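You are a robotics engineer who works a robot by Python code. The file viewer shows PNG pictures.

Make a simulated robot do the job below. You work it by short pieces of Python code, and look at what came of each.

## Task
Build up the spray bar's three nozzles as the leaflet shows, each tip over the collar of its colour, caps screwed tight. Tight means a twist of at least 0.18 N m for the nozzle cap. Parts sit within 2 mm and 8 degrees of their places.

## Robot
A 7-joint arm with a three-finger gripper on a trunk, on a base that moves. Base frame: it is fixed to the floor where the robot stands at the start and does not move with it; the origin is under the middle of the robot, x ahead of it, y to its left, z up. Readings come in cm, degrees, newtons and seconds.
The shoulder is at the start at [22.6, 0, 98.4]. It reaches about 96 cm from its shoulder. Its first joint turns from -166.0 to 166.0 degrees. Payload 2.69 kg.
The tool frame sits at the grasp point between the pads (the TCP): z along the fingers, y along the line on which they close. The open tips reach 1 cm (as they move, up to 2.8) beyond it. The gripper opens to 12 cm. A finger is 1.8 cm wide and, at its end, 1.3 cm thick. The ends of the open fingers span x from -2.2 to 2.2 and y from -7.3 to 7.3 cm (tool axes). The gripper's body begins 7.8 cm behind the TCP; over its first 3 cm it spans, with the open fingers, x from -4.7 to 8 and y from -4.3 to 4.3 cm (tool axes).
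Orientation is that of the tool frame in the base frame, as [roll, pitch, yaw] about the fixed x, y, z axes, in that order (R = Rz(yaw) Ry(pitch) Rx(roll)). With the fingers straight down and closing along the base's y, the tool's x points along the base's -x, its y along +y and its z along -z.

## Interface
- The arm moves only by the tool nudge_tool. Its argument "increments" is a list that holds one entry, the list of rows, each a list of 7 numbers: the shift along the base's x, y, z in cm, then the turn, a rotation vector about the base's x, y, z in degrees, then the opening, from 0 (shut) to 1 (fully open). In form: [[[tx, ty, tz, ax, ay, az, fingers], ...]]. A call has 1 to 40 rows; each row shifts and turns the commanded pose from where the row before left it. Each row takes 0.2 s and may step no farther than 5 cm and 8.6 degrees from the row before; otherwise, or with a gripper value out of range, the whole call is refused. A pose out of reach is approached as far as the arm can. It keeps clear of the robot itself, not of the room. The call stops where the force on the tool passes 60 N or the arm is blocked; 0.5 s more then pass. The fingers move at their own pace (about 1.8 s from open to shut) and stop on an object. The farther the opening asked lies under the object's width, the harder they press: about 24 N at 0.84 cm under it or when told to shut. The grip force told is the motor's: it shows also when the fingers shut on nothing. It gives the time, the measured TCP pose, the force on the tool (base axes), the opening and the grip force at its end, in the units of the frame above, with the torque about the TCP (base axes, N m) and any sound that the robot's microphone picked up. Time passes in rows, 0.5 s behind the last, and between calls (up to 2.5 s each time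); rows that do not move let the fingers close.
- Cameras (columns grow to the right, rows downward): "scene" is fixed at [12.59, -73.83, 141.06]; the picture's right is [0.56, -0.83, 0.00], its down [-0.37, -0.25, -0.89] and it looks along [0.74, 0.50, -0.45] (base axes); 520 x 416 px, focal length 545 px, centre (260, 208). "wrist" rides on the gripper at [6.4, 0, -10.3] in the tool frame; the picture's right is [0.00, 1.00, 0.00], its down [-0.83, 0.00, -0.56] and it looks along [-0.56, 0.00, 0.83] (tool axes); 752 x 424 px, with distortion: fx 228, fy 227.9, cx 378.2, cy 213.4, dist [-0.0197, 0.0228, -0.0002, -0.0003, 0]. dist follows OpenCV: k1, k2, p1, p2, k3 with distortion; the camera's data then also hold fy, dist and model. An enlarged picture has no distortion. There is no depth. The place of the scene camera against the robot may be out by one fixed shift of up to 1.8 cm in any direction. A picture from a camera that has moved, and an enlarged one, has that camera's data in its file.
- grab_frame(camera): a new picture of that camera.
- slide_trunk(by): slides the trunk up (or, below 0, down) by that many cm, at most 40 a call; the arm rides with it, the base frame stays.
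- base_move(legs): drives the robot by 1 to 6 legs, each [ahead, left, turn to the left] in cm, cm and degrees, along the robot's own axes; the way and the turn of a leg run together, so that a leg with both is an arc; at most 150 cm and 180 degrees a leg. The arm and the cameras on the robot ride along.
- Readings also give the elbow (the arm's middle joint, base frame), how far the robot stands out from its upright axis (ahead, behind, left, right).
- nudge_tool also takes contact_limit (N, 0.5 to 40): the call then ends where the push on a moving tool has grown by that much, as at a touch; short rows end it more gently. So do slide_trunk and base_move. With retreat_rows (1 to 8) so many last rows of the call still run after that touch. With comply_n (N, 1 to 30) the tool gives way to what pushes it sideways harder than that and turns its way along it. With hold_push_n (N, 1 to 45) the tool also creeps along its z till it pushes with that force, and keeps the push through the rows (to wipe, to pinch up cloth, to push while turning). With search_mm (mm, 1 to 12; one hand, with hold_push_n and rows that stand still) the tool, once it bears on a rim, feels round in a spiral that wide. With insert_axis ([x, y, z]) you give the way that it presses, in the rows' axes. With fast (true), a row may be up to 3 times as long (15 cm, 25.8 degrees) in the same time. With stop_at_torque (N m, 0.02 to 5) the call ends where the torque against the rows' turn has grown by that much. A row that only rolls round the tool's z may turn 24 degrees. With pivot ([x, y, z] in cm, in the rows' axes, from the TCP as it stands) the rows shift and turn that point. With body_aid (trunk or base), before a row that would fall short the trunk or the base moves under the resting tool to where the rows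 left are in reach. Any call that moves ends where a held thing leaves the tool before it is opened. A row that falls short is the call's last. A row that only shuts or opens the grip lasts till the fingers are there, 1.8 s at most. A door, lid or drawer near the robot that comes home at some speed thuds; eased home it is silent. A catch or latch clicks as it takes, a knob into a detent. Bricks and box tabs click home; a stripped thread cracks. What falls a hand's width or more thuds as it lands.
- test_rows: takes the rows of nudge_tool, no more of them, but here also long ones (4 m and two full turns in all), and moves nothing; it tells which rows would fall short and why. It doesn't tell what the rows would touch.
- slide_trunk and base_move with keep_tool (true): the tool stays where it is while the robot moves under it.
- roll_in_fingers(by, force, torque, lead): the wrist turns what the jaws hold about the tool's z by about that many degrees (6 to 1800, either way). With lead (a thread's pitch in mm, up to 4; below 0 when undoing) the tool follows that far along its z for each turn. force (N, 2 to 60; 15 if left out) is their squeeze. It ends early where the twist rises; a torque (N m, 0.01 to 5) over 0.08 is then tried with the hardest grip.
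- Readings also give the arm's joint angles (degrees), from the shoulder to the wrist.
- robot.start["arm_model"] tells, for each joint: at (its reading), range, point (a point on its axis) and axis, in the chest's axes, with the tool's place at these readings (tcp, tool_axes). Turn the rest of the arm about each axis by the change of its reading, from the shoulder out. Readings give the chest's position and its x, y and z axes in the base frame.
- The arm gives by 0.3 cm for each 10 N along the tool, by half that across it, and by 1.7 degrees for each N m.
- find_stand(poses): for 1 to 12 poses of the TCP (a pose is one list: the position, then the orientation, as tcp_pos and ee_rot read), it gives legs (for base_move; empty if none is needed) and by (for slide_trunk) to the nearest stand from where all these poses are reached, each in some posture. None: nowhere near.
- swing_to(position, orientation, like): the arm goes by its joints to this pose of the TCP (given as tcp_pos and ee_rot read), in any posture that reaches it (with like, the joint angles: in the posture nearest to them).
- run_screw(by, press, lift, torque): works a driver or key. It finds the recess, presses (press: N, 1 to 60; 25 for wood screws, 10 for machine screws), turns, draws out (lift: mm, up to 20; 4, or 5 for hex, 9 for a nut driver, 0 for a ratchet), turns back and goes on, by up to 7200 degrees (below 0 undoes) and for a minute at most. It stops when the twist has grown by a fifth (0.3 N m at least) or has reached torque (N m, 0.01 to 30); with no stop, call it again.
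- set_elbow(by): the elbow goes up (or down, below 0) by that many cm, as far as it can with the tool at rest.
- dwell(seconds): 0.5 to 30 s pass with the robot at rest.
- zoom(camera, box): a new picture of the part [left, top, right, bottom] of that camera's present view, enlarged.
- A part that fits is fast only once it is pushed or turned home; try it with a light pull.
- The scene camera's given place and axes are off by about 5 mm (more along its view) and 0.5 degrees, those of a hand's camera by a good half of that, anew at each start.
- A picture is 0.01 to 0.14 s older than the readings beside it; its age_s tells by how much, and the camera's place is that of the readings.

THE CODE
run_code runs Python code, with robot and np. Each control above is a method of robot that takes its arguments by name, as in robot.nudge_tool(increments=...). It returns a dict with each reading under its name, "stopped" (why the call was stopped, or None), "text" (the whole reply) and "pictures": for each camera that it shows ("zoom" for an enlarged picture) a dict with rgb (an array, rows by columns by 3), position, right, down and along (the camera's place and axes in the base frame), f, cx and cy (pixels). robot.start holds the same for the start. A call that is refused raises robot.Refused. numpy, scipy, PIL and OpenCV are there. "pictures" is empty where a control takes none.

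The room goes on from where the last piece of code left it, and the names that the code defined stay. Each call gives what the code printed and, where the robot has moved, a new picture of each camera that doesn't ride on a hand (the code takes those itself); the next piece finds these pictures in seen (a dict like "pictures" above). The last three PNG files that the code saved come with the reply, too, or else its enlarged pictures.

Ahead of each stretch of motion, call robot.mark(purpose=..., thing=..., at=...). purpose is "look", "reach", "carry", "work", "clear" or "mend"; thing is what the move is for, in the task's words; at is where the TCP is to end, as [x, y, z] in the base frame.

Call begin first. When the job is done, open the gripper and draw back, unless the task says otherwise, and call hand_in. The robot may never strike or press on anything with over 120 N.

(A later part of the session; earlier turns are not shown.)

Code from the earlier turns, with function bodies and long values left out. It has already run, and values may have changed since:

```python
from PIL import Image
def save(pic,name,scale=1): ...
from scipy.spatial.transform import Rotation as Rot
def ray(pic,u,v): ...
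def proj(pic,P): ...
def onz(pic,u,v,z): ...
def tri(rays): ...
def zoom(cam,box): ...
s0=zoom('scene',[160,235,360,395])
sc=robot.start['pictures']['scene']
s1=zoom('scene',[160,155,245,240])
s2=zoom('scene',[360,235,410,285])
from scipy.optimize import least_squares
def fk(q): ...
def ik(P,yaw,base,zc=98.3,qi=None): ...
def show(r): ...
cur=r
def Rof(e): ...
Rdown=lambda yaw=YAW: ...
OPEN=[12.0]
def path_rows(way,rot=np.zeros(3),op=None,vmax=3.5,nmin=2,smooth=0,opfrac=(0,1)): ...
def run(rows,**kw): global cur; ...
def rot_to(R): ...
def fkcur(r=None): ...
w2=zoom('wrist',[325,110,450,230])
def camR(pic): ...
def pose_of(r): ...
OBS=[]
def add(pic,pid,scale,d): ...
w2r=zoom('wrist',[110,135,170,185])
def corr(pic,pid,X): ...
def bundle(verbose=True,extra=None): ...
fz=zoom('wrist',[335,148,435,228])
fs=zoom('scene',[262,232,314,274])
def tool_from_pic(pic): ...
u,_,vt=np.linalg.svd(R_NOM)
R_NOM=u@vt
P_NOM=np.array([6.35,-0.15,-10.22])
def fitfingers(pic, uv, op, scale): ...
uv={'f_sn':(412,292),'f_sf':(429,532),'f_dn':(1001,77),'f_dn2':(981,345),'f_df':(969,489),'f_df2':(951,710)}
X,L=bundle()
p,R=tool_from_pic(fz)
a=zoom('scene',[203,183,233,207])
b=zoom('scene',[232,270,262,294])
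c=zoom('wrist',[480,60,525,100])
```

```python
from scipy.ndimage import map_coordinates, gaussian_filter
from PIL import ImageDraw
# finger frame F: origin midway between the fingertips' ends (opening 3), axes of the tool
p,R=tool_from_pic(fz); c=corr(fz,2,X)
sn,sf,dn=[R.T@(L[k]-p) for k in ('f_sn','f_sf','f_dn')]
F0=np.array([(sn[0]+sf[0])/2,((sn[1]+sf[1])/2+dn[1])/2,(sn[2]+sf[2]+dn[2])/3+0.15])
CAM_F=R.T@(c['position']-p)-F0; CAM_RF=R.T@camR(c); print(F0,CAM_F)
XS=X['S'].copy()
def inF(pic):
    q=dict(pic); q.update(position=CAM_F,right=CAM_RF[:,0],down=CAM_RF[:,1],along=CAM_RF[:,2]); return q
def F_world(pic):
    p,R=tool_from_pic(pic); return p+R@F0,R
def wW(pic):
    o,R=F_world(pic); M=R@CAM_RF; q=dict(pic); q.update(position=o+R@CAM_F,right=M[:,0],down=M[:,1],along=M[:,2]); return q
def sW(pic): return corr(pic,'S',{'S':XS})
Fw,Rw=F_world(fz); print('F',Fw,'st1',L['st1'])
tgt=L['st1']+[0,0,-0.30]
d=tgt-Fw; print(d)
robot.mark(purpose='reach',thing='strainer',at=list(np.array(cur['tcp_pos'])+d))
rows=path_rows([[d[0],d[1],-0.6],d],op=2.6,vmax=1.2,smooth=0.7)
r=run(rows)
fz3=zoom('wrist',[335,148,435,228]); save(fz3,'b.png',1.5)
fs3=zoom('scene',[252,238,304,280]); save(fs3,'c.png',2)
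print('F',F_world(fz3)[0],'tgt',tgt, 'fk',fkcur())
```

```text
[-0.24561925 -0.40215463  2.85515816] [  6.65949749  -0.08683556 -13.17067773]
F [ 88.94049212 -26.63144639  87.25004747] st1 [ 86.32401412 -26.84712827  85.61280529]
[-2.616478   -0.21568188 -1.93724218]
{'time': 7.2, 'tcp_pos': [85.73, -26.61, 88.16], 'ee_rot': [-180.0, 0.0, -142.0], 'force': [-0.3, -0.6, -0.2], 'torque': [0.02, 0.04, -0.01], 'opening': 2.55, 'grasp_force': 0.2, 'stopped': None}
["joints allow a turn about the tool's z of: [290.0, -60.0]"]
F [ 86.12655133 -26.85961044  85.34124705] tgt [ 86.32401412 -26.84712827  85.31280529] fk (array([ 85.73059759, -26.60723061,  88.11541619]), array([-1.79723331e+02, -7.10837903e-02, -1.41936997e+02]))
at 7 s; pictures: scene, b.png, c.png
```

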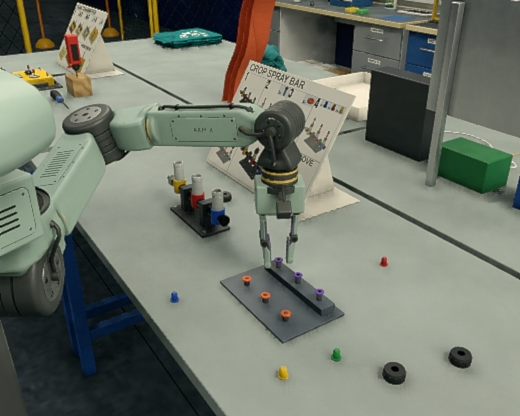

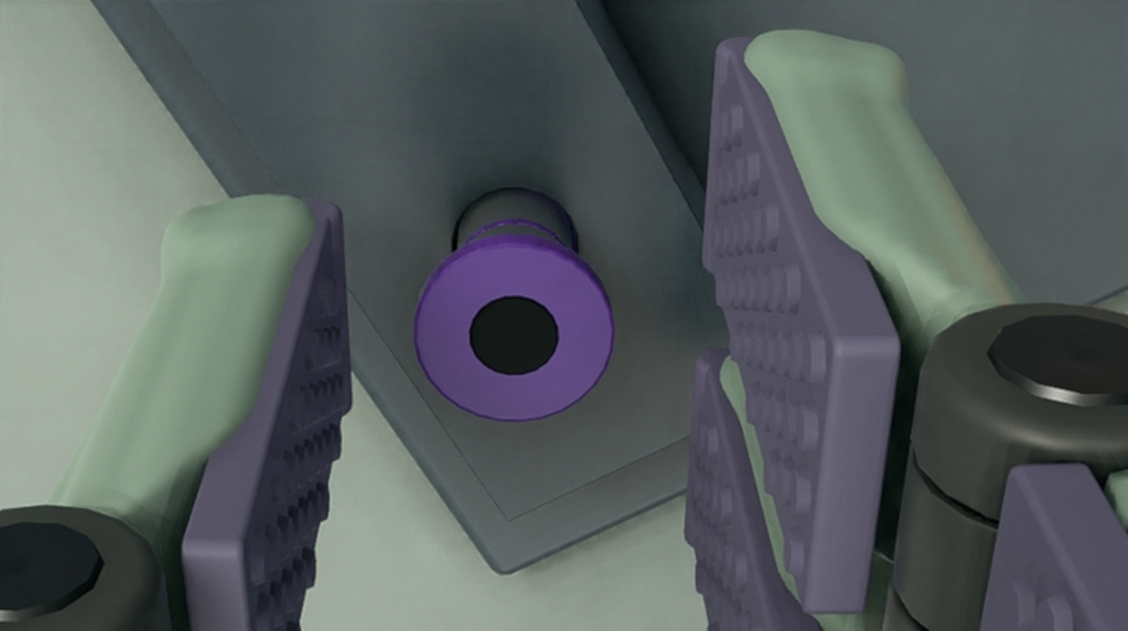

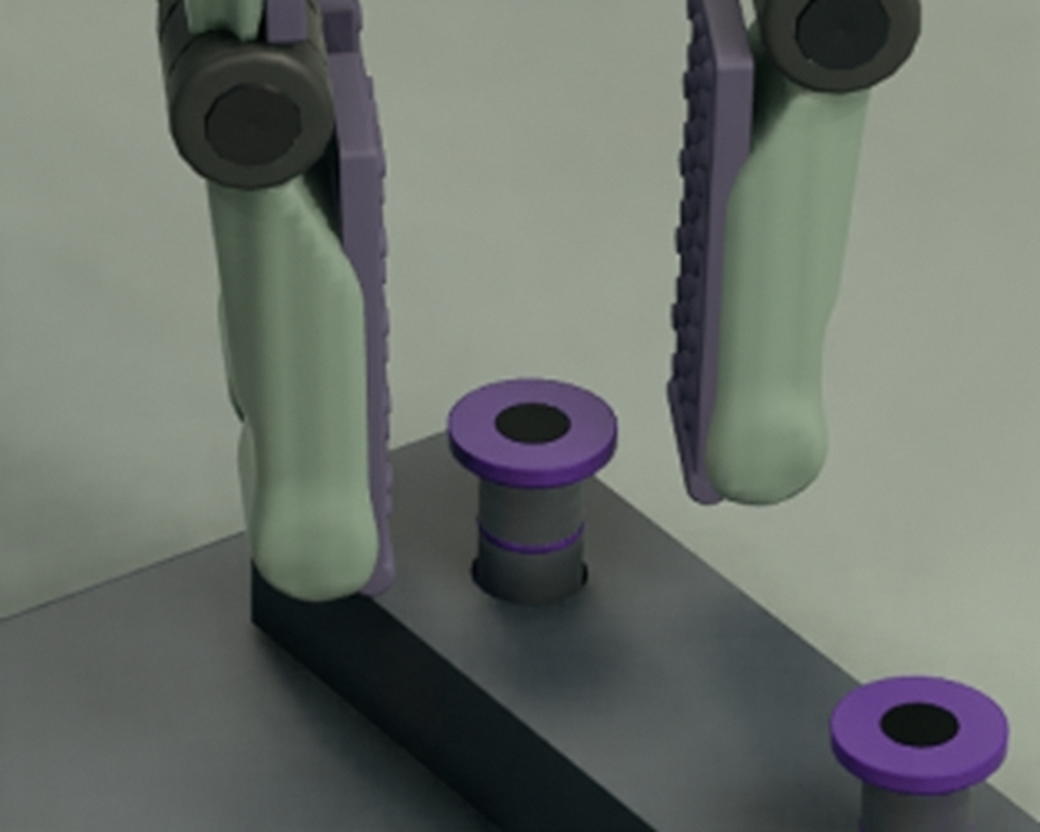

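```python
def circ_pts(C,r,th,B=np.eye(3)): return C+r*(np.outer(np.cos(th),B[:,0])+np.outer(np.sin(th),B[:,1]))
def edges(pic,C,r,th,win=0.12,chan=None,sign=0,B=np.eye(3),sig=1.0):
    """strongest radial edge near the circle; returns pixel points and strengths"""
    im=np.asarray(pic['rgb'],float)
    if chan is None: g=im.mean(2)
    else: g=im@np.array(chan,float)
    g=gaussian_filter(g,sig)
    rs=np.linspace(r-win,r+win,81); out=[];st=[]
    for t in th:
        P=C+np.outer(rs,np.cos(t)*B[:,0]+np.sin(t)*B[:,1]); uv=proj(pic,P)
        if uv.min()<1 or uv[:,0].max()>g.shape[1]-2 or uv[:,1].max()>g.shape[0]-2: continue
        v=map_coordinates(g,[uv[:,1],uv[:,0]],order=3,prefilter=False); dv=np.gradient(v)
        dv=np.abs(dv) if sign==0 else dv*sign
        i=int(np.argmax(dv))
        if i<2 or i>78: continue
        lo=i;hi=i
        while lo>0 and dv[lo-1]>0.6*dv[i]: lo-=1
        while hi<80 and dv[hi+1]>0.6*dv[i]: hi+=1
        wv=dv[lo:hi+1]-0.6*dv[i]+1e-9; out.append((uv[lo:hi+1]*wv[:,None]).sum(0)/wv.sum()); st.append(dv[i])
    return np.array(out),np.array(st)
def rays(pic,uv):
    d=np.outer((uv[:,0]-pic['cx'])/pic['f'],pic['right'])+np.outer((uv[:,1]-pic['cy'])/pic['f'],pic['down'])+np.array(pic['along']); return np.array(pic['position']),d
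def planepts(pic,uv,z):
    o,d=rays(pic,uv); return o+d*((z-o[2])/d[:,2])[:,None]
def fitcirc(pic,C,r,th=None,free='xyr',win=0.15,its=3,**kw):
    C=np.array(C,float); th=np.radians(np.arange(0,360,4)) if th is None else np.radians(th)
    for it in range(its):
        uv,st=edges(pic,C,r,th,win=win if it==0 else min(win,0.07),**kw)
        def f(x):
            z=x[2] if 'z' in free else C[2]; rr=x[3] if 'r' in free else r
            P=planepts(pic,uv,z); return np.r_[np.linalg.norm(P[:,:2]-x[:2],axis=1)-rr,1e-4*(x[2]-C[2]),1e-4*(x[3]-r)]
        s=least_squares(f,np.r_[C,r],loss='cauchy',f_scale=0.01)
        C=np.r_[s.x[:2],s.x[2] if 'z' in free else C[2]]; r=s.x[3] if 'r' in free else r
    return C,r,np.median(np.abs(s.fun[:-2])),len(uv)
def draw(pic,circles,name,scale=1.5,pts_=None):
    im=Image.fromarray(np.asarray(pic['rgb']).astype(np.uint8)); im=im.resize((int(im.width*scale),int(im.height*scale)),Image.LANCZOS); D=ImageDraw.Draw(im)
    for C,r in circles:
        uv=(proj(pic,circ_pts(np.array(C),r,np.radians(np.arange(0,360,6))))+.5)*scale-.5
        for u,v in uv: D.ellipse([u-1,v-1,u+1,v+1],fill=(0,255,255))
    for P in (pts_ or []):
        u,v=(proj(pic,np.array(P))+.5)*scale-.5; D.line([u-6,v,u+6,v],fill=(255,255,0)); D.line([u,v-6,u,v+6],fill=(255,255,0))
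    im.save(name)
q=inF(fz3)
print('disc',fitcirc(q,[-0.15,-0.1,-0.3],0.35,sign=1))
PUR=[0.5,-1,0.5]
print('flange',fitcirc(q,[-0.15,-0.1,-0.3],0.8,th=np.arange(80,281,4),sign=-1,chan=PUR))
for nm,pic in [('w2',w2)]:
    print(nm,fitcirc(inF(pic),[2.18,1.46,1.64],0.35,sign=1),fitcirc(inF(pic),[2.18,1.46,1.64],0.8,th=np.arange(80,281,4),sign=-1,chan=PUR))
print('scene',fitcirc(sW(fs3),L['st1'],0.35,sign=1))
# fingertips by both cameras
for k,a,b in [('sn',(324,220),(705,485)),('sf',(335,402),(685,397)),('dn',(736,57),(374,576))]:
    o,d=ray(q,(a[0]+.5)/1.5-.5,(a[1]+.5)/1.5-.5); PF=o+d*(-0.15-o[2])/d[2]
    o,d=ray(sW(fs3),(b[0]+.5)/2-.5,(b[1]+.5)/2-.5)
    P,e=tri([(o,d),ray(wW(fz3),(a[0]+.5)/1.5-.5,(a[1]+.5)/1.5-.5)]); Fo,Rr=F_world(fz3)
    print(k,PF.round(3),(Rr.T@(P-Fo)).round(3),e)
```

```text
disc (array([-0.14606607, -0.08409712, -0.3       ]), np.float64(0.36089005559570014), np.float64(0.0008307176913008862), 90)
flange (array([-0.14087645, -0.08389732, -0.3       ]), np.float64(0.8102912836920672), np.float64(0.0009044471901952233), 51)
w2 (array([2.17988892, 1.45929124, 1.64      ]), np.float64(0.3563386822739385), np.float64(0.0006045667268250177), 90) (array([2.18775882, 1.45654809, 1.64      ]), np.float64(0.8090162598854375), np.float64(0.0011805471963602931), 48)
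scene (array([ 86.30914422, -26.85767274,  85.61280529]), np.float64(0.358638359924903), np.float64(0.0026584572811685914), 90)
sn [ 0.799 -1.572 -0.15 ] [ 0.782 -1.612 -0.11 ] [np.float64(0.035085798047396), np.float64(0.035085798047399655)]
sf [-0.847 -1.576 -0.15 ] [-0.932 -1.618 -0.002] [np.float64(0.02518668796745281), np.float64(0.025186687967479793)]
dn [ 2.112  1.572 -0.15 ] [ 2.097  1.567 -0.1  ] [np.float64(0.011766171261208703), np.float64(0.011766171261212788)]
at 7 s; pictures: none, as the robot has not moved
```

```python
RT=Rdown().as_matrix()
def still(op,n=1):
    OPEN[0]=op; return [[0.,0,0,0,0,0,op/12]]*n
def step(d,op=None,n=1):
    if op is not None: OPEN[0]=op
    return [[float(d[0])/n,float(d[1])/n,float(d[2])/n,0.,0,0,OPEN[0]/12]]*n
def look(name_w='b.png',name_s='c.png',at=None,half=21,wbox=[335,148,435,228]):
    global WZ,SZ
    WZ=zoom('wrist',wbox)
    P=F_world(WZ)[0] if at is None else np.array(at)
    u,v=proj(sW(sc),P); SZ=zoom('scene',[u-half*1.25,v-half,u+half*1.25,v+half])
    if name_w: save(WZ,name_w,1.5)
    if name_s: save(SZ,name_s,2)
    return WZ,SZ
d=RT@np.array([-0.143,-0.144,0])
r=run(step(d)+still(2.6,1)+still(1.1,1))
look()
q=inF(WZ)
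print('disc',fitcirc(q,[0,0.05,-0.32],0.36,sign=1))
print('scene',fitcirc(sW(SZ),L['st1'],0.35,sign=1))
print('F',F_world(WZ)[0])
```

```text
{'time': 8.4, 'tcp_pos': [86.13, -26.64, 88.21], 'ee_rot': [-180.0, -0.1, -142.0], 'force': [-0.2, 0.2, 0.3], 'torque': [-0.01, 0.0, 0.0], 'opening': 1.52, 'grasp_force': 9.1, 'stopped': None}
['mean force: [-0.04, 0.13, 0.08]', "joints allow a turn about the tool's z of: [290.0, -60.0]"]
disc (array([ 0.0433454 ,  0.03101939, -0.32      ]), np.float64(0.3609607290359906), np.float64(0.00199297264278106), 90)
scene (array([ 86.38807009, -26.91805143,  85.61280529]), np.float64(0.35576970466261487), np.float64(0.004721556933463267), 90)
F [ 86.54164951 -26.67272345  85.54716039]
at 8 s; pictures: scene, b.png, c.png
```

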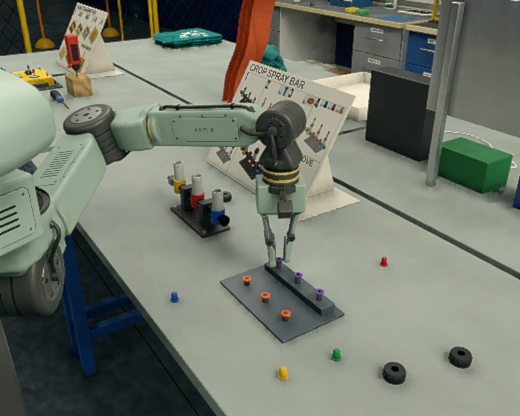

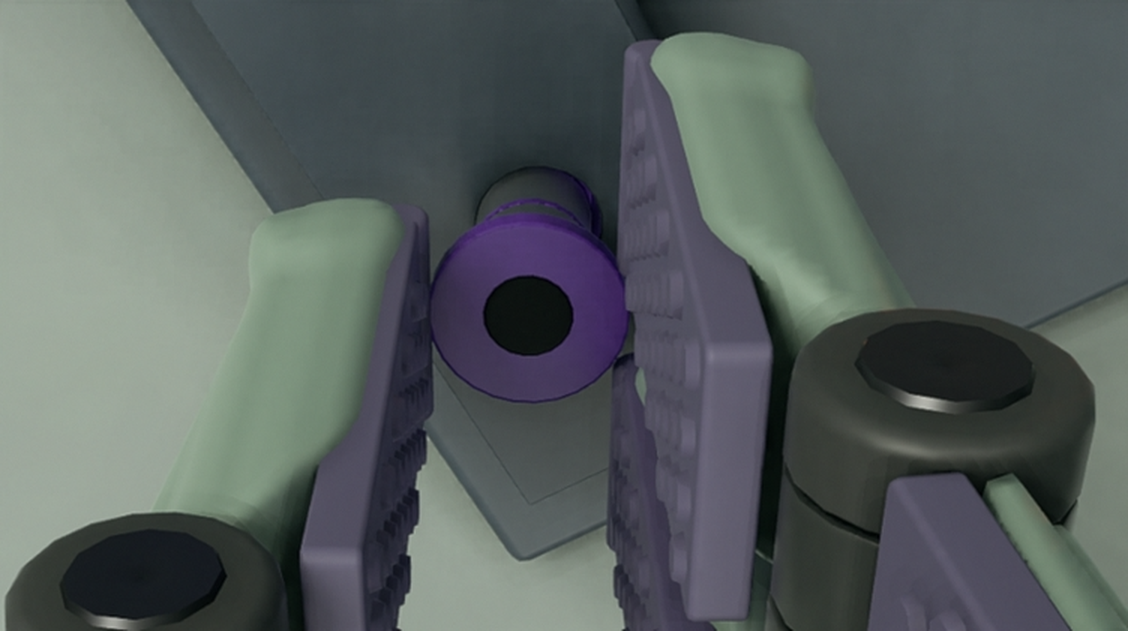

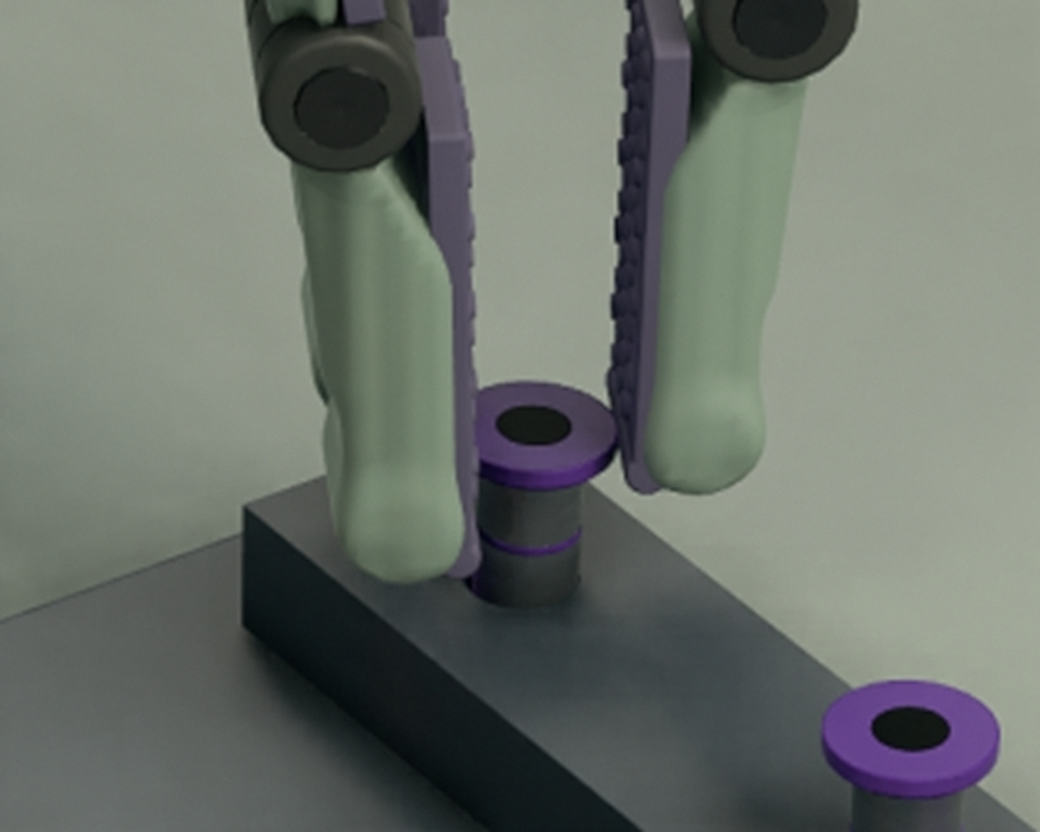

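```python
c1=sW(s1)
# table height from the tips' flanges: vertical through the tip's top
for k,(u,v) in {'yel':(639,736),'blu':(76,339),'grn':(916,640)}.items():
    print(k,tri([ray(sW(s0),u/2,v/2),(L[k],np.array([0,0,1.]))]))
ZT=81.8
A=onz(c1,521/2,815/2,ZT);B=onz(c1,203/2,536/2,ZT);C=onz(c1,791/2,730/2,ZT)
ctr=(B+C)/2
P,e=tri([ray(c1,465/2,203/2),(ctr,np.array([0,0,1.]))]);print(P,e)
NZ={k:onz(c1,u/2,v/2,P[2]) for k,(u,v) in {'Y':(284,73),'R':(465,202),'B':(665,347)}.items()}
for k in NZ:
    Cc,rr,e,nn=fitcirc(c1,NZ[k],0.87,sign=1); NZ[k]=Cc; print(k,Cc.round(2),rr,e)
FP=np.array([86.39,-26.92,85.29])-RT@np.array([0.04,0.03,0])   # present finger point
tgt=NZ['B']+[0,0,3.3+1.5]
d=tgt-FP; print(d)
robot.mark(purpose='carry',thing='strainer',at=list(np.array(cur['tcp_pos'])+d-[0,0,4.7]))
rows=path_rows([[0,0,2.6]],vmax=1.2)
rows=path_rows([[0,0,6.0],[d[0]*0.7,d[1]*0.7,d[2]+1.0],d],vmax=3.0,smooth=3.0)
print(np.cumsum(np.array(rows)[:,:3],0).round(2)[:6])
```

```text
yel (array([ 64.77531529, -41.60571164,  81.90280371]), [np.float64(0.014223170073534547), np.float64(0.014223170073529919)])
blu (array([ 69.50673363, -15.9453453 ,  81.87835335]), [np.float64(0.0002788608800520266), np.float64(0.0002788608800437606)])
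grn (array([ 72.56586477, -46.25435901,  82.02243352]), [np.float64(0.021919553229396812), np.float64(0.021919553229392784)])
[95.30555765  0.30094115 92.55157559] [np.float64(0.013496821755888639), np.float64(0.013496821755912502)]
Y [98.72  8.79 92.55] 0.8770755675458495 0.006182243725284975
R [95.32  0.37 92.55] 0.8940369112428154 0.006176780301810458
B [91.92 -8.07 92.55] 0.8913513089380224 0.005763195746586014
[ 5.48050062 18.8466034  12.06157559]
[[0.   0.   0.39]
 [0.   0.   1.48]
 [0.   0.01 3.15]
 [0.13 0.45 5.21]
 [0.59 2.02 7.04]
 [1.26 4.32 8.31]]
at 8 s; pictures: none, as the robot has not moved
```

```python
rows=step([0,0,0.3])+step([0,0,0.6])+step([0,0,0.9])
d2=d-[0,0,1.8]
def tail_rows(way,v0,vmax=3.0,smooth=3.0,op=None,rot=np.zeros(3),vend=0.25,acc=0.7,opfrac=(0,1)):
    W=np.vstack([np.zeros(3)]+[np.array(p,float) for p in way])
    if len(W)>2:
        out=[W[0]]
        for i in range(1,len(W)-1):
            a,b,c=W[i-1],W[i],W[i+1]; sm=smooth if np.isscalar(smooth) else smooth[i-1]
            ra=min(sm,np.linalg.norm(b-a)*0.5); rc=min(sm,np.linalg.norm(c-b)*0.5)
            p0=b+(a-b)/np.linalg.norm(a-b)*ra; p2=b+(c-b)/np.linalg.norm(c-b)*rc
            for t in np.linspace(0,1,12): out.append((1-t)**2*p0+2*t*(1-t)*b+t*t*p2)
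        out.append(W[-1]); W=np.array(out)
    s=np.r_[0,np.cumsum(np.linalg.norm(np.diff(W,axis=0),axis=1))]; Ln=s[-1]
    for N in range(1,41):
        i=np.arange(N); v=np.minimum(np.minimum(v0+acc*i,vend+acc*(N-1-i)*np.minimum(1,0.4+0.2*(N-1-i))),vmax)
        if v.sum()>=Ln and np.linalg.norm(rot)*v.max()/v.sum()<8: break
    e=np.r_[0,np.cumsum(v)]/v.sum()
    P=np.stack([np.interp(e*Ln,s,W[:,k]) for k in range(3)],1)
    o0=OPEN[0]; o1=o0 if op is None else op; rows=[]
    for i in range(N):
        o=o1 if e[i+1]>=opfrac[0] else o0
        rows.append([float(x) for x in list(P[i+1]-P[i])+list(np.array(rot)*(e[i+1]-e[i]))+[o/12]])
    OPEN[0]=o1; return rows
rows+=tail_rows([[0,0,4.0],[d2[0]*0.7,d2[1]*0.7,d2[2]+1.0],d2],v0=1.3)
r=run(rows)
look(at=NZ['B']+[0,0,2.2],half=24,wbox=[325,120,445,228])
print(fitcirc(inF(WZ),[0,0.05,-0.32],0.36,sign=1))
```

```text
{'time': 11.9, 'tcp_pos': [91.55, -7.8, 100.17], 'ee_rot': [-180.0, -0.1, -142.0], 'force': [-0.4, -0.6, 0.1], 'torque': [0.01, 0.0, 0.0], 'opening': 1.52, 'grasp_force': 8.7, 'stopped': None}
["joints allow a turn about the tool's z of: [260.0, -90.0]"]
(array([ 0.04093524,  0.03073808, -0.32      ]), np.float64(0.36023686913424774), np.float64(0.0019761289049738673), 90)
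at 12 s; pictures: scene, b.png, c.png
```

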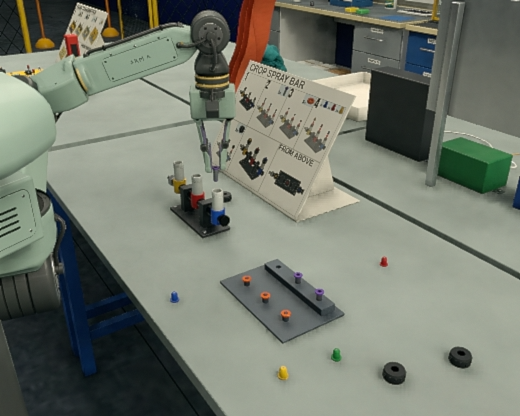

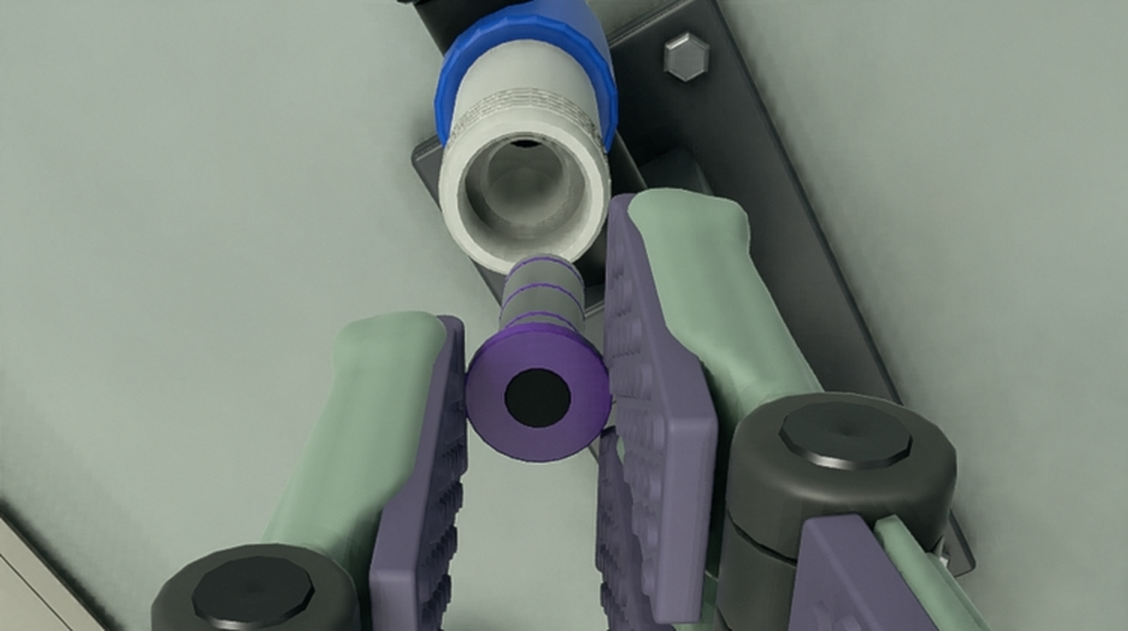

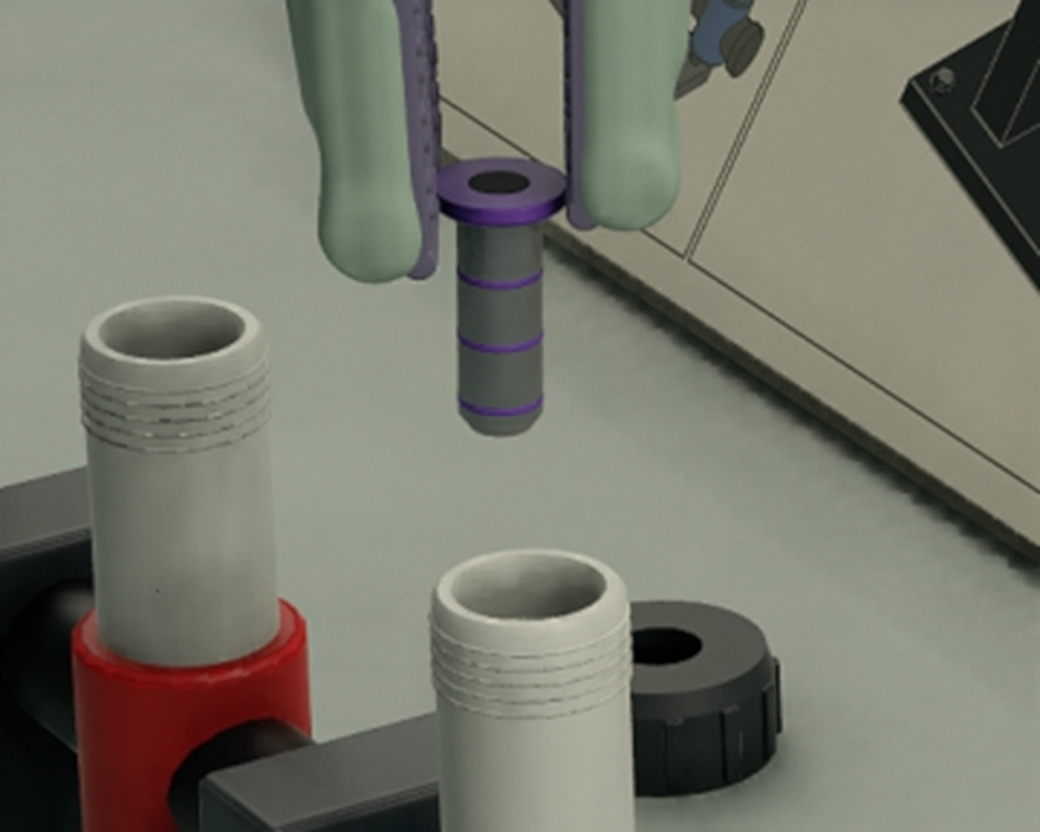

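```python
wn=zoom('wrist',[352,125,398,171]); save(wn,'a.png',1.5)
q=inF(wn)
z0=4.6
print('mouth',fitcirc(q,[0.3,-0.1,z0],0.89,th=np.arange(-150,151,4),sign=1,win=0.12))
for g in [(0.4,-0.1)]:
    pass
# rough centre from the picture
o,d_=ray(inF(WZ),525/1.5,197/1.5); C0=o+d_*(z0-o[2])/d_[2]; print(C0)
res=fitcirc(q,C0,0.89,th=np.arange(-150,151,4),sign=1,win=0.08); print(res)
draw(q,[(res[0],res[1])],'a.png')
cs=sW(SZ)
nb=fitcirc(cs,NZ['B'],0.89,sign=1,win=0.08); print(nb)
o,d_=ray(cs,499/2,182/2); C1=o+d_*(97.65-o[2])/d_[2]
sd=fitcirc(cs,C1,0.36,sign=1); print(sd)
def relsolve(refF,refW,nozF,nozW,R=None):
    """refF: a held point in F; refW: a point on its scene ray; nozF: point on the hand camera's ray; nozW: point on the scene ray"""
    R=RT if R is None else R
    so=sW(sc)['position']; u=(refW-so)/np.linalg.norm(refW-so); v=(nozW-so)/np.linalg.norm(nozW-so)
    w=(nozF-CAM_F)/np.linalg.norm(nozF-CAM_F)
    def f(x):  # x: ref range, nozzle in F
        Fo=so+u*x[0]-R@refF; Pw=Fo+R@x[1:]
        return np.r_[np.cross(Pw-so,v),np.cross(x[1:]-CAM_F,w)*2,0.05*((Pw-nozW)@v)]
    s=least_squares(f,np.r_[np.linalg.norm(refW-so),nozF]); return s.x[1:],np.abs(s.fun).max()
nf,e=relsolve(np.array([0.041,0.031,-0.32]),sd[0],res[0],nb[0]); print(nf,e)
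print(fitcirc(q,nf,0.89,th=np.arange(-150,151,4),sign=1,win=0.08))
```

```text
mouth (array([ 0.51055748, -0.11395584,  4.6       ]), np.float64(0.9036708863891969), np.float64(0.009582199937267666), 70)
[ 0.58014086 -0.10233939  4.6       ]
(array([ 0.54570053, -0.11086582,  4.6       ]), np.float64(0.9243178718777826), np.float64(0.001434605867383365), 74)
(array([91.9109834 , -8.09349746, 92.55157559]), np.float64(0.9106593125717369), np.float64(0.0047512347662453935), 88)
(array([91.95928316, -7.82581717, 97.65      ]), np.float64(0.3548109376756281), np.float64(0.0048845138637428065), 90)
[ 0.52389418 -0.12038453  4.66233047] 0.03421556154330574
(array([ 0.52425537, -0.11094892,  4.66233047]), np.float64(0.9275602209310022), np.float64(0.0014383429899260114), 74)
at 12 s; pictures: a.png
```

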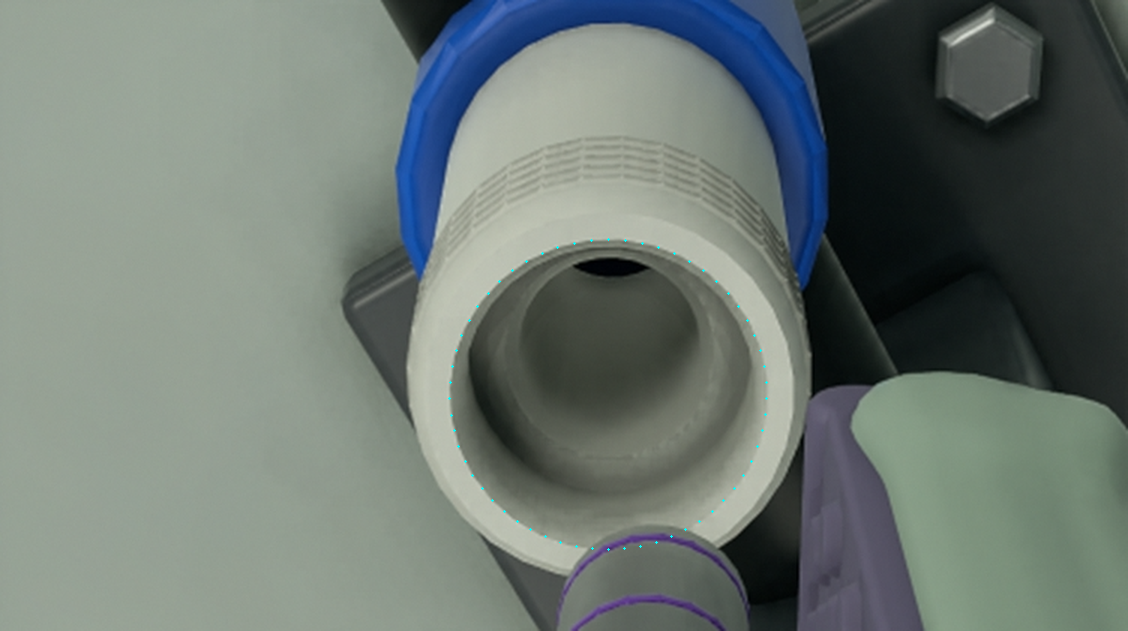

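```python
HELD=np.array([0.041,0.031,-0.32])
dF=np.array([0.524-0.041,-0.111-0.031-0.03,3.66]); d=RT@dF
rows=tail_rows([[d[0],d[1],-0.8],d],v0=0.3,vmax=0.5,smooth=0.4,acc=0.2,vend=0.2)
r=run(rows,contact_limit=4)
look(at=NZ['B']+[0,0,0.6],half=18)
def measure_noz(key,guess,refF,ref_r=0.36,refsign=1,refchan=None,thw=None,ths=None,name='b.png'):
    q=inF(WZ); cs=sW(SZ)
    th=np.r_[np.arange(-50,51,2)] if thw is None else thw
    res=fitcirc(q,guess,0.925,th=th,sign=1,win=0.12,free='xy')
    return res
res=measure_noz('B',[0.04,0.06,1.0],HELD); print(res)
draw(inF(WZ),[(res[0],res[1])],'b.png')
```

```text
{'time': 14.2, 'tcp_pos': [91.47, -8.42, 96.49], 'ee_rot': [-180.0, -0.1, -142.0], 'force': [-0.6, -0.3, -0.5], 'torque': [-0.03, -0.04, -0.02], 'opening': 1.52, 'grasp_force': 9.0, 'stopped': None}
["joints allow a turn about the tool's z of: [260.0, -90.0]"]
(array([0.00591331, 0.06741434, 1.        ]), 0.925, np.float64(0.0013170633650022578), 51)
at 14 s; pictures: scene, c.png, b.png
```

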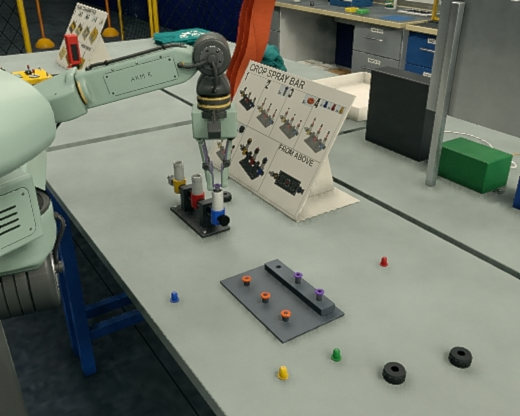

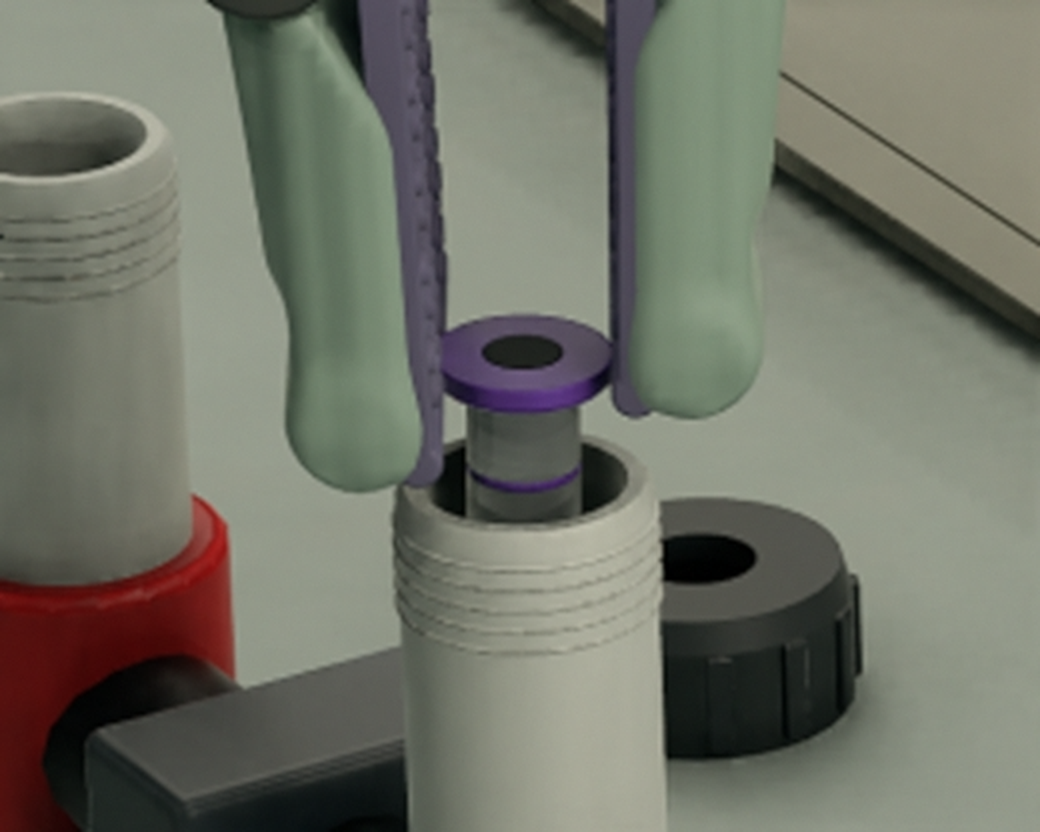

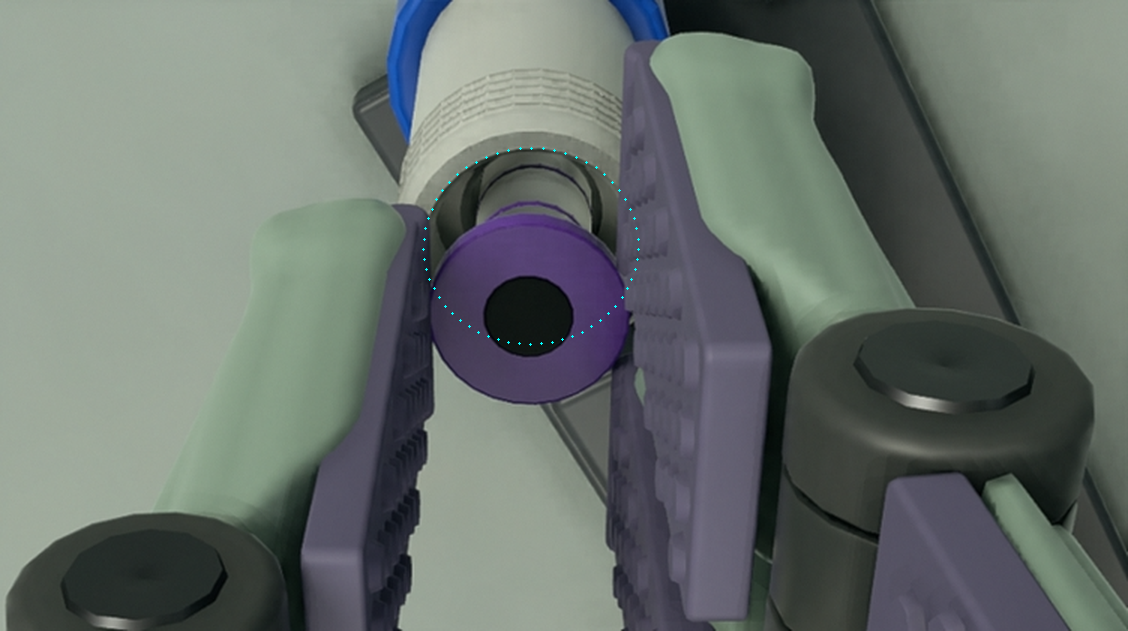

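```python
NZS={'B':nb[0]}
def scene_ref(guessF,key,nozF,r=0.36,sign=1,chan=None,th=None,win=0.15):
    g=NZS[key]+RT@(np.array(guessF)-nozF)
    return fitcirc(sW(SZ),g,r,sign=sign,chan=chan,th=th,win=win,free='xy' if th is not None else 'xyr')
sd=scene_ref(HELD,'B',res[0]); print(sd)
nf,e=relsolve(HELD,sd[0],res[0],NZS['B']); print(nf,e)
dF=np.array([nf[0]-HELD[0],nf[1]-HELD[1]-0.02,nf[2]-0.08]); print(dF)
if abs(dF[2]-0.92)<0.15 and np.abs(dF[:2]).max()<0.1:
    d=RT@dF
    r=run(step(d*0.45)+step(d*0.35)+step(d*0.2),contact_limit=3)
    look(at=NZ['B']+[0,0,0.6],half=18)
    sd=scene_ref(HELD,'B',np.array([0.04,0.05,0.08])); print(sd, RT.T@(NZS['B']-sd[0])+HELD)
    print(fitcirc(inF(WZ),HELD,0.36,sign=1))
```

```text
(array([91.8031219 , -8.21501315, 93.87157559]), np.float64(0.36697670036379626), np.float64(0.008863838332702073), 90)
[0.03960189 0.0645362  0.92812402] 0.007599624605830968
[-0.00139811  0.0135362   0.84812402]
{'time': 15.2, 'tcp_pos': [91.26, -8.15, 95.7], 'ee_rot': [-180.0, -0.1, -142.0], 'force': [0.2, 0.3, 0.1], 'torque': [0.0, 0.03, -0.03], 'opening': 1.52, 'grasp_force': 9.0, 'stopped': None}
["joints allow a turn about the tool's z of: [260.0, -90.0]"]
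(array([91.99615307, -8.00082279, 92.95157559]), np.float64(0.3666683109504118), np.float64(0.004909932222660118), 90) [0.16517085 0.01040705 0.08      ]
(array([ 0.0330789 ,  0.03087508, -0.32      ]), np.float64(0.36188803405100683), np.float64(0.0012288096210932853), 90)
at 15 s; pictures: scene, b.png, c.png
```

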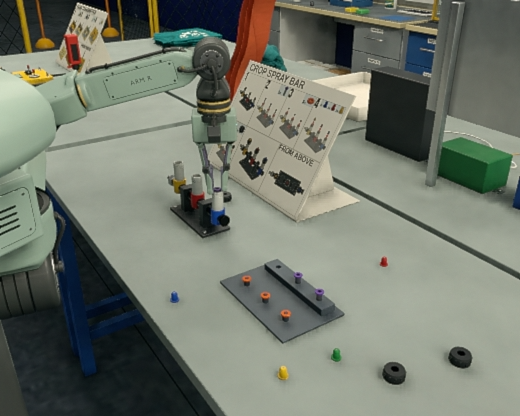

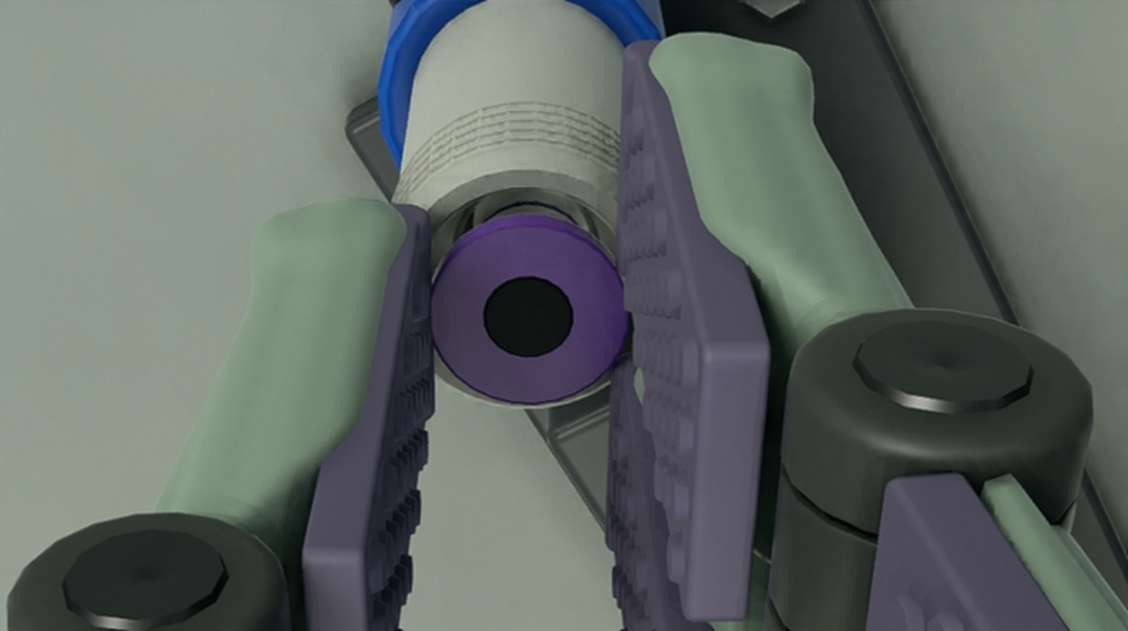

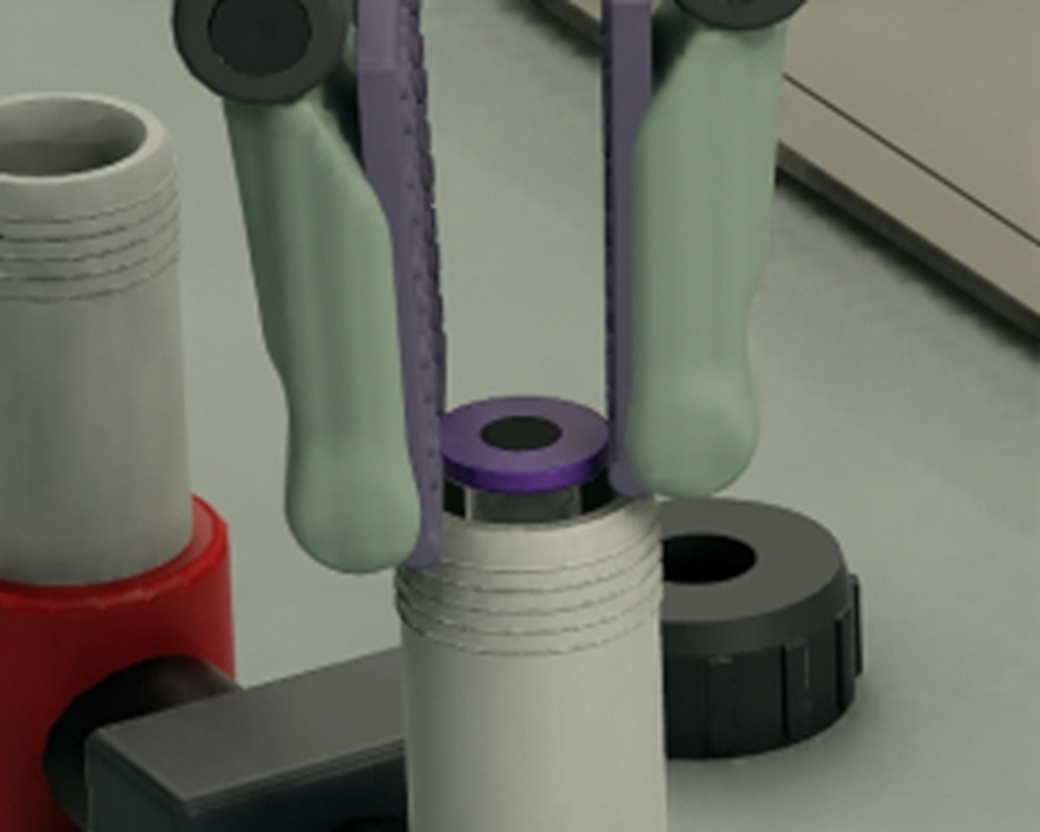

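```python
res=fitcirc(inF(WZ),[0.04,0.05,0.12],0.925,th=np.arange(-45,46,2),sign=1,win=0.08,free='xy')
nf,e=relsolve(HELD,sd[0],res[0],NZS['B']); print(nf,e); NF_last=nf
robot.mark(purpose='clear',thing='strainer',at=list(cur['tcp_pos']))
r=run(still(2.7,1))
look(at=NZ['B']+[0,0,0.6],half=18)
print(fitcirc(inF(WZ),nf+[0,0,0.5],0.36,sign=1))
```

```text
[0.02212971 0.0078337  0.14598787] 0.0058228028761391215
{'time': 16.0, 'tcp_pos': [91.25, -8.15, 95.68], 'ee_rot': [-180.0, -0.1, -142.0], 'force': [-0.3, -0.6, -0.3], 'torque': [-0.02, 0.0, -0.01], 'opening': 2.72, 'grasp_force': 0.1, 'stopped': None}
['mean force: [0.21, 0.09, 0.0]', "joints allow a turn about the tool's z of: [260.0, -90.0]"]
(array([-3.91185361e-04,  1.03473478e-02,  6.45987870e-01]), np.float64(0.36171322495856617), np.float64(0.0008585960819388339), 90)
at 16 s; pictures: scene, b.png, c.png
```

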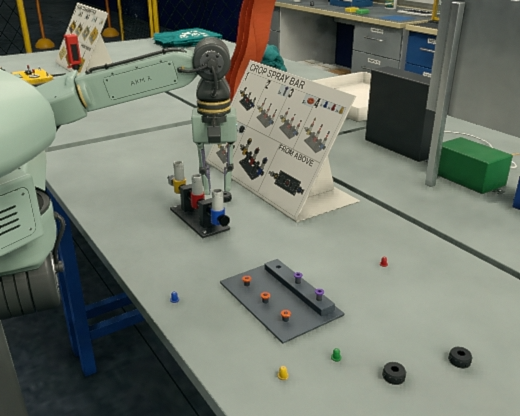

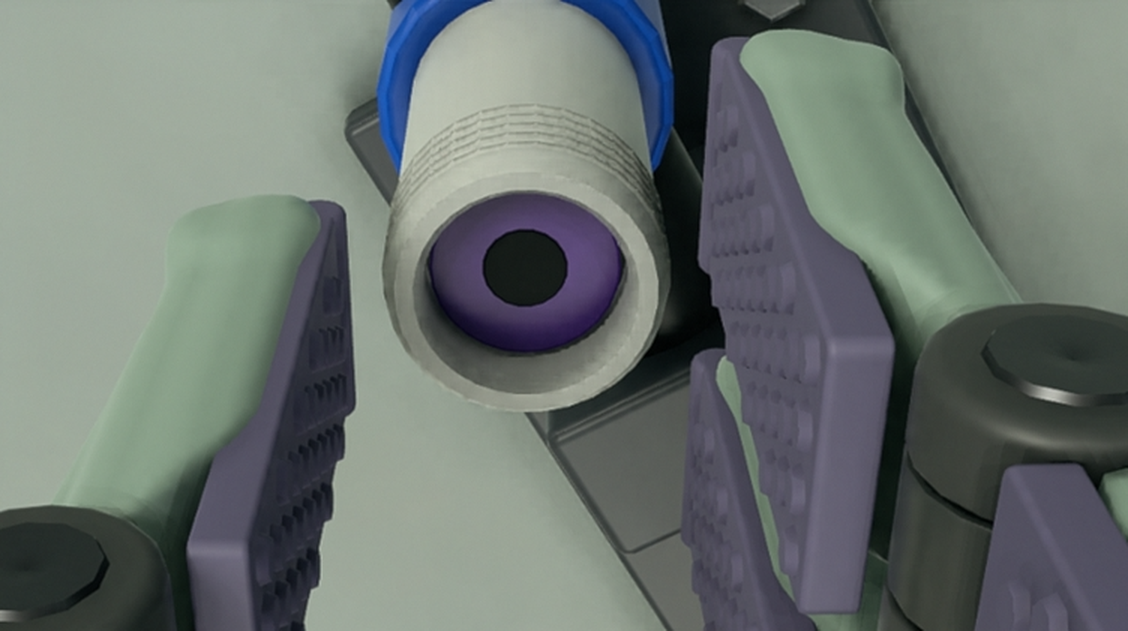

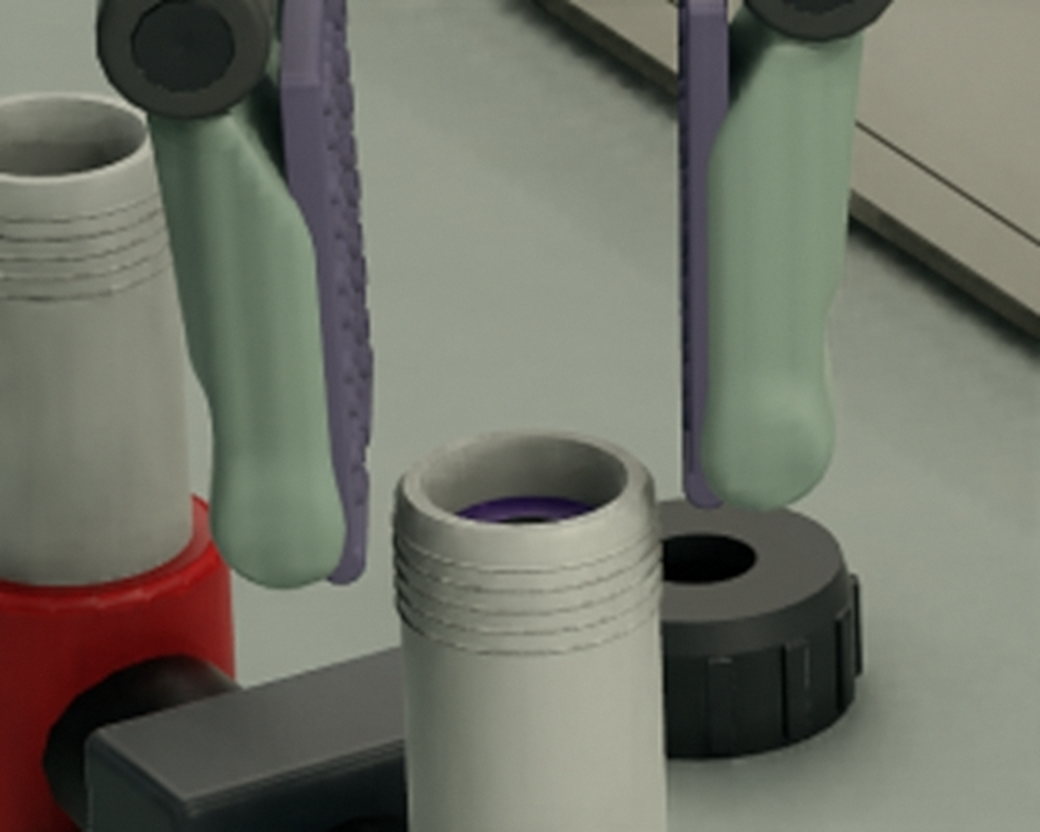

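```python
# running estimate of the finger point, summed from the commanded steps
CMD=np.array([86.39,-26.92,85.29])-RT@np.array([0.04,0.03,0])+np.array([5.4805,18.8466,12.0616])+RT@np.array([0.483,-0.172,3.66])+RT@np.array([-0.0014,0.0135,0.848])
res=fitcirc(inF(WZ),[0.02,0.01,0.12],0.925,sign=1,win=0.08,free='xyz'); print(res)
SITE={'B':CMD+RT@np.array([0.02,0.01,0.11])}; print(CMD,SITE,NZS)
_run=run
def run(rows,**kw):
    global CMD
    before=np.array(cur['tcp_pos'])
    r=_run(rows,**kw)
    if r['stopped'] is None and 'hold_push_n' not in kw: CMD=CMD+np.array(rows)[:,:3].sum(0)
    else:
        CMD=np.array(r['tcp_pos'])+OFF
    OFFS.append(CMD-np.array(r['tcp_pos']))
    return r
OFF=CMD-np.array(cur['tcp_pos']); OFFS=[OFF]; print(OFF)
def mark(purpose,thing,Fpt): robot.mark(purpose=purpose,thing=thing,at=[float(x) for x in np.array(Fpt)-OFF])
def travel(tgt,up,over,op=None,vmax=3.2,opfrac=(0,1),v0=0.5,smooth=3.0,lead=None,rot=np.zeros(3)):
    d=np.array(tgt)-CMD
    way=[[0,0,up]]+([] if lead is None else [np.array(lead)-CMD])+[d+[0,0,over],d]
    return tail_rows(way,v0=v0,vmax=vmax,smooth=smooth,op=op,opfrac=opfrac,rot=rot)
tgt=L['st2']+[0,0,0.8]
mark('reach','strainer',L['st2']-[0,0,0.33])
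d=tgt-CMD
rows=tail_rows([[0,0,2.0],[d[0]*0.35,d[1]*0.35,2.0],d+[0,0,3.0],d],v0=0.5,vmax=3.2,smooth=3.0)
r=run(rows)
look(half=18)
def stereo_part(key,P,r=0.36,sign=1,chan=None,name='b.png',th=None):
    """place in F of a circle whose place in the room is about P"""
    g=RT.T@(np.array(P)-CMD); q=inF(WZ)
    res=fitcirc(q,g,r,sign=sign,chan=chan,win=0.3,free='xy',th=th); res=fitcirc(q,res[0],r,sign=sign,chan=chan,win=0.08,free='xyr',th=th)
    draw(q,[(res[0],res[1])],name); return g,res
g,res=stereo_part('st2',L['st2']); print(g,res)
print(fitcirc(inF(WZ),res[0],0.81,th=np.arange(80,281,4),sign=-1,chan=PUR,free='xyz',win=0.06))
```

```text
(array([0.01500542, 0.01282458, 0.09736416]), 0.925, np.float64(0.002537981170479764), 85)
[91.63856664 -8.49381613 92.8436    ] {'B': array([91.61664981, -8.49824926, 92.7336    ])} {'B': array([91.9109834 , -8.09349746, 92.55157559])}
[ 0.38856664 -0.34381613 -2.8364    ]
{'time': 19.2, 'tcp_pos': [83.76, -32.17, 89.37], 'ee_rot': [-180.0, -0.1, -142.0], 'force': [-0.2, -0.5, 0.1], 'torque': [0.0, 0.03, -0.01], 'opening': 2.72, 'grasp_force': 0.0, 'stopped': None}
["joints allow a turn about the tool's z of: [300.0, -50.0]"]
[ 0.00000000e+00 -9.79717439e-17  8.00000000e-01] (array([-0.06934856,  0.02583723,  0.8       ]), np.float64(0.35900909878855947), np.float64(0.0007973296188794055), 90)
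(array([-0.10682094,  0.0266018 ,  0.88701375]), 0.81, np.float64(0.001059257490394594), 51)
at 19 s; pictures: scene, c.png, b.png
```

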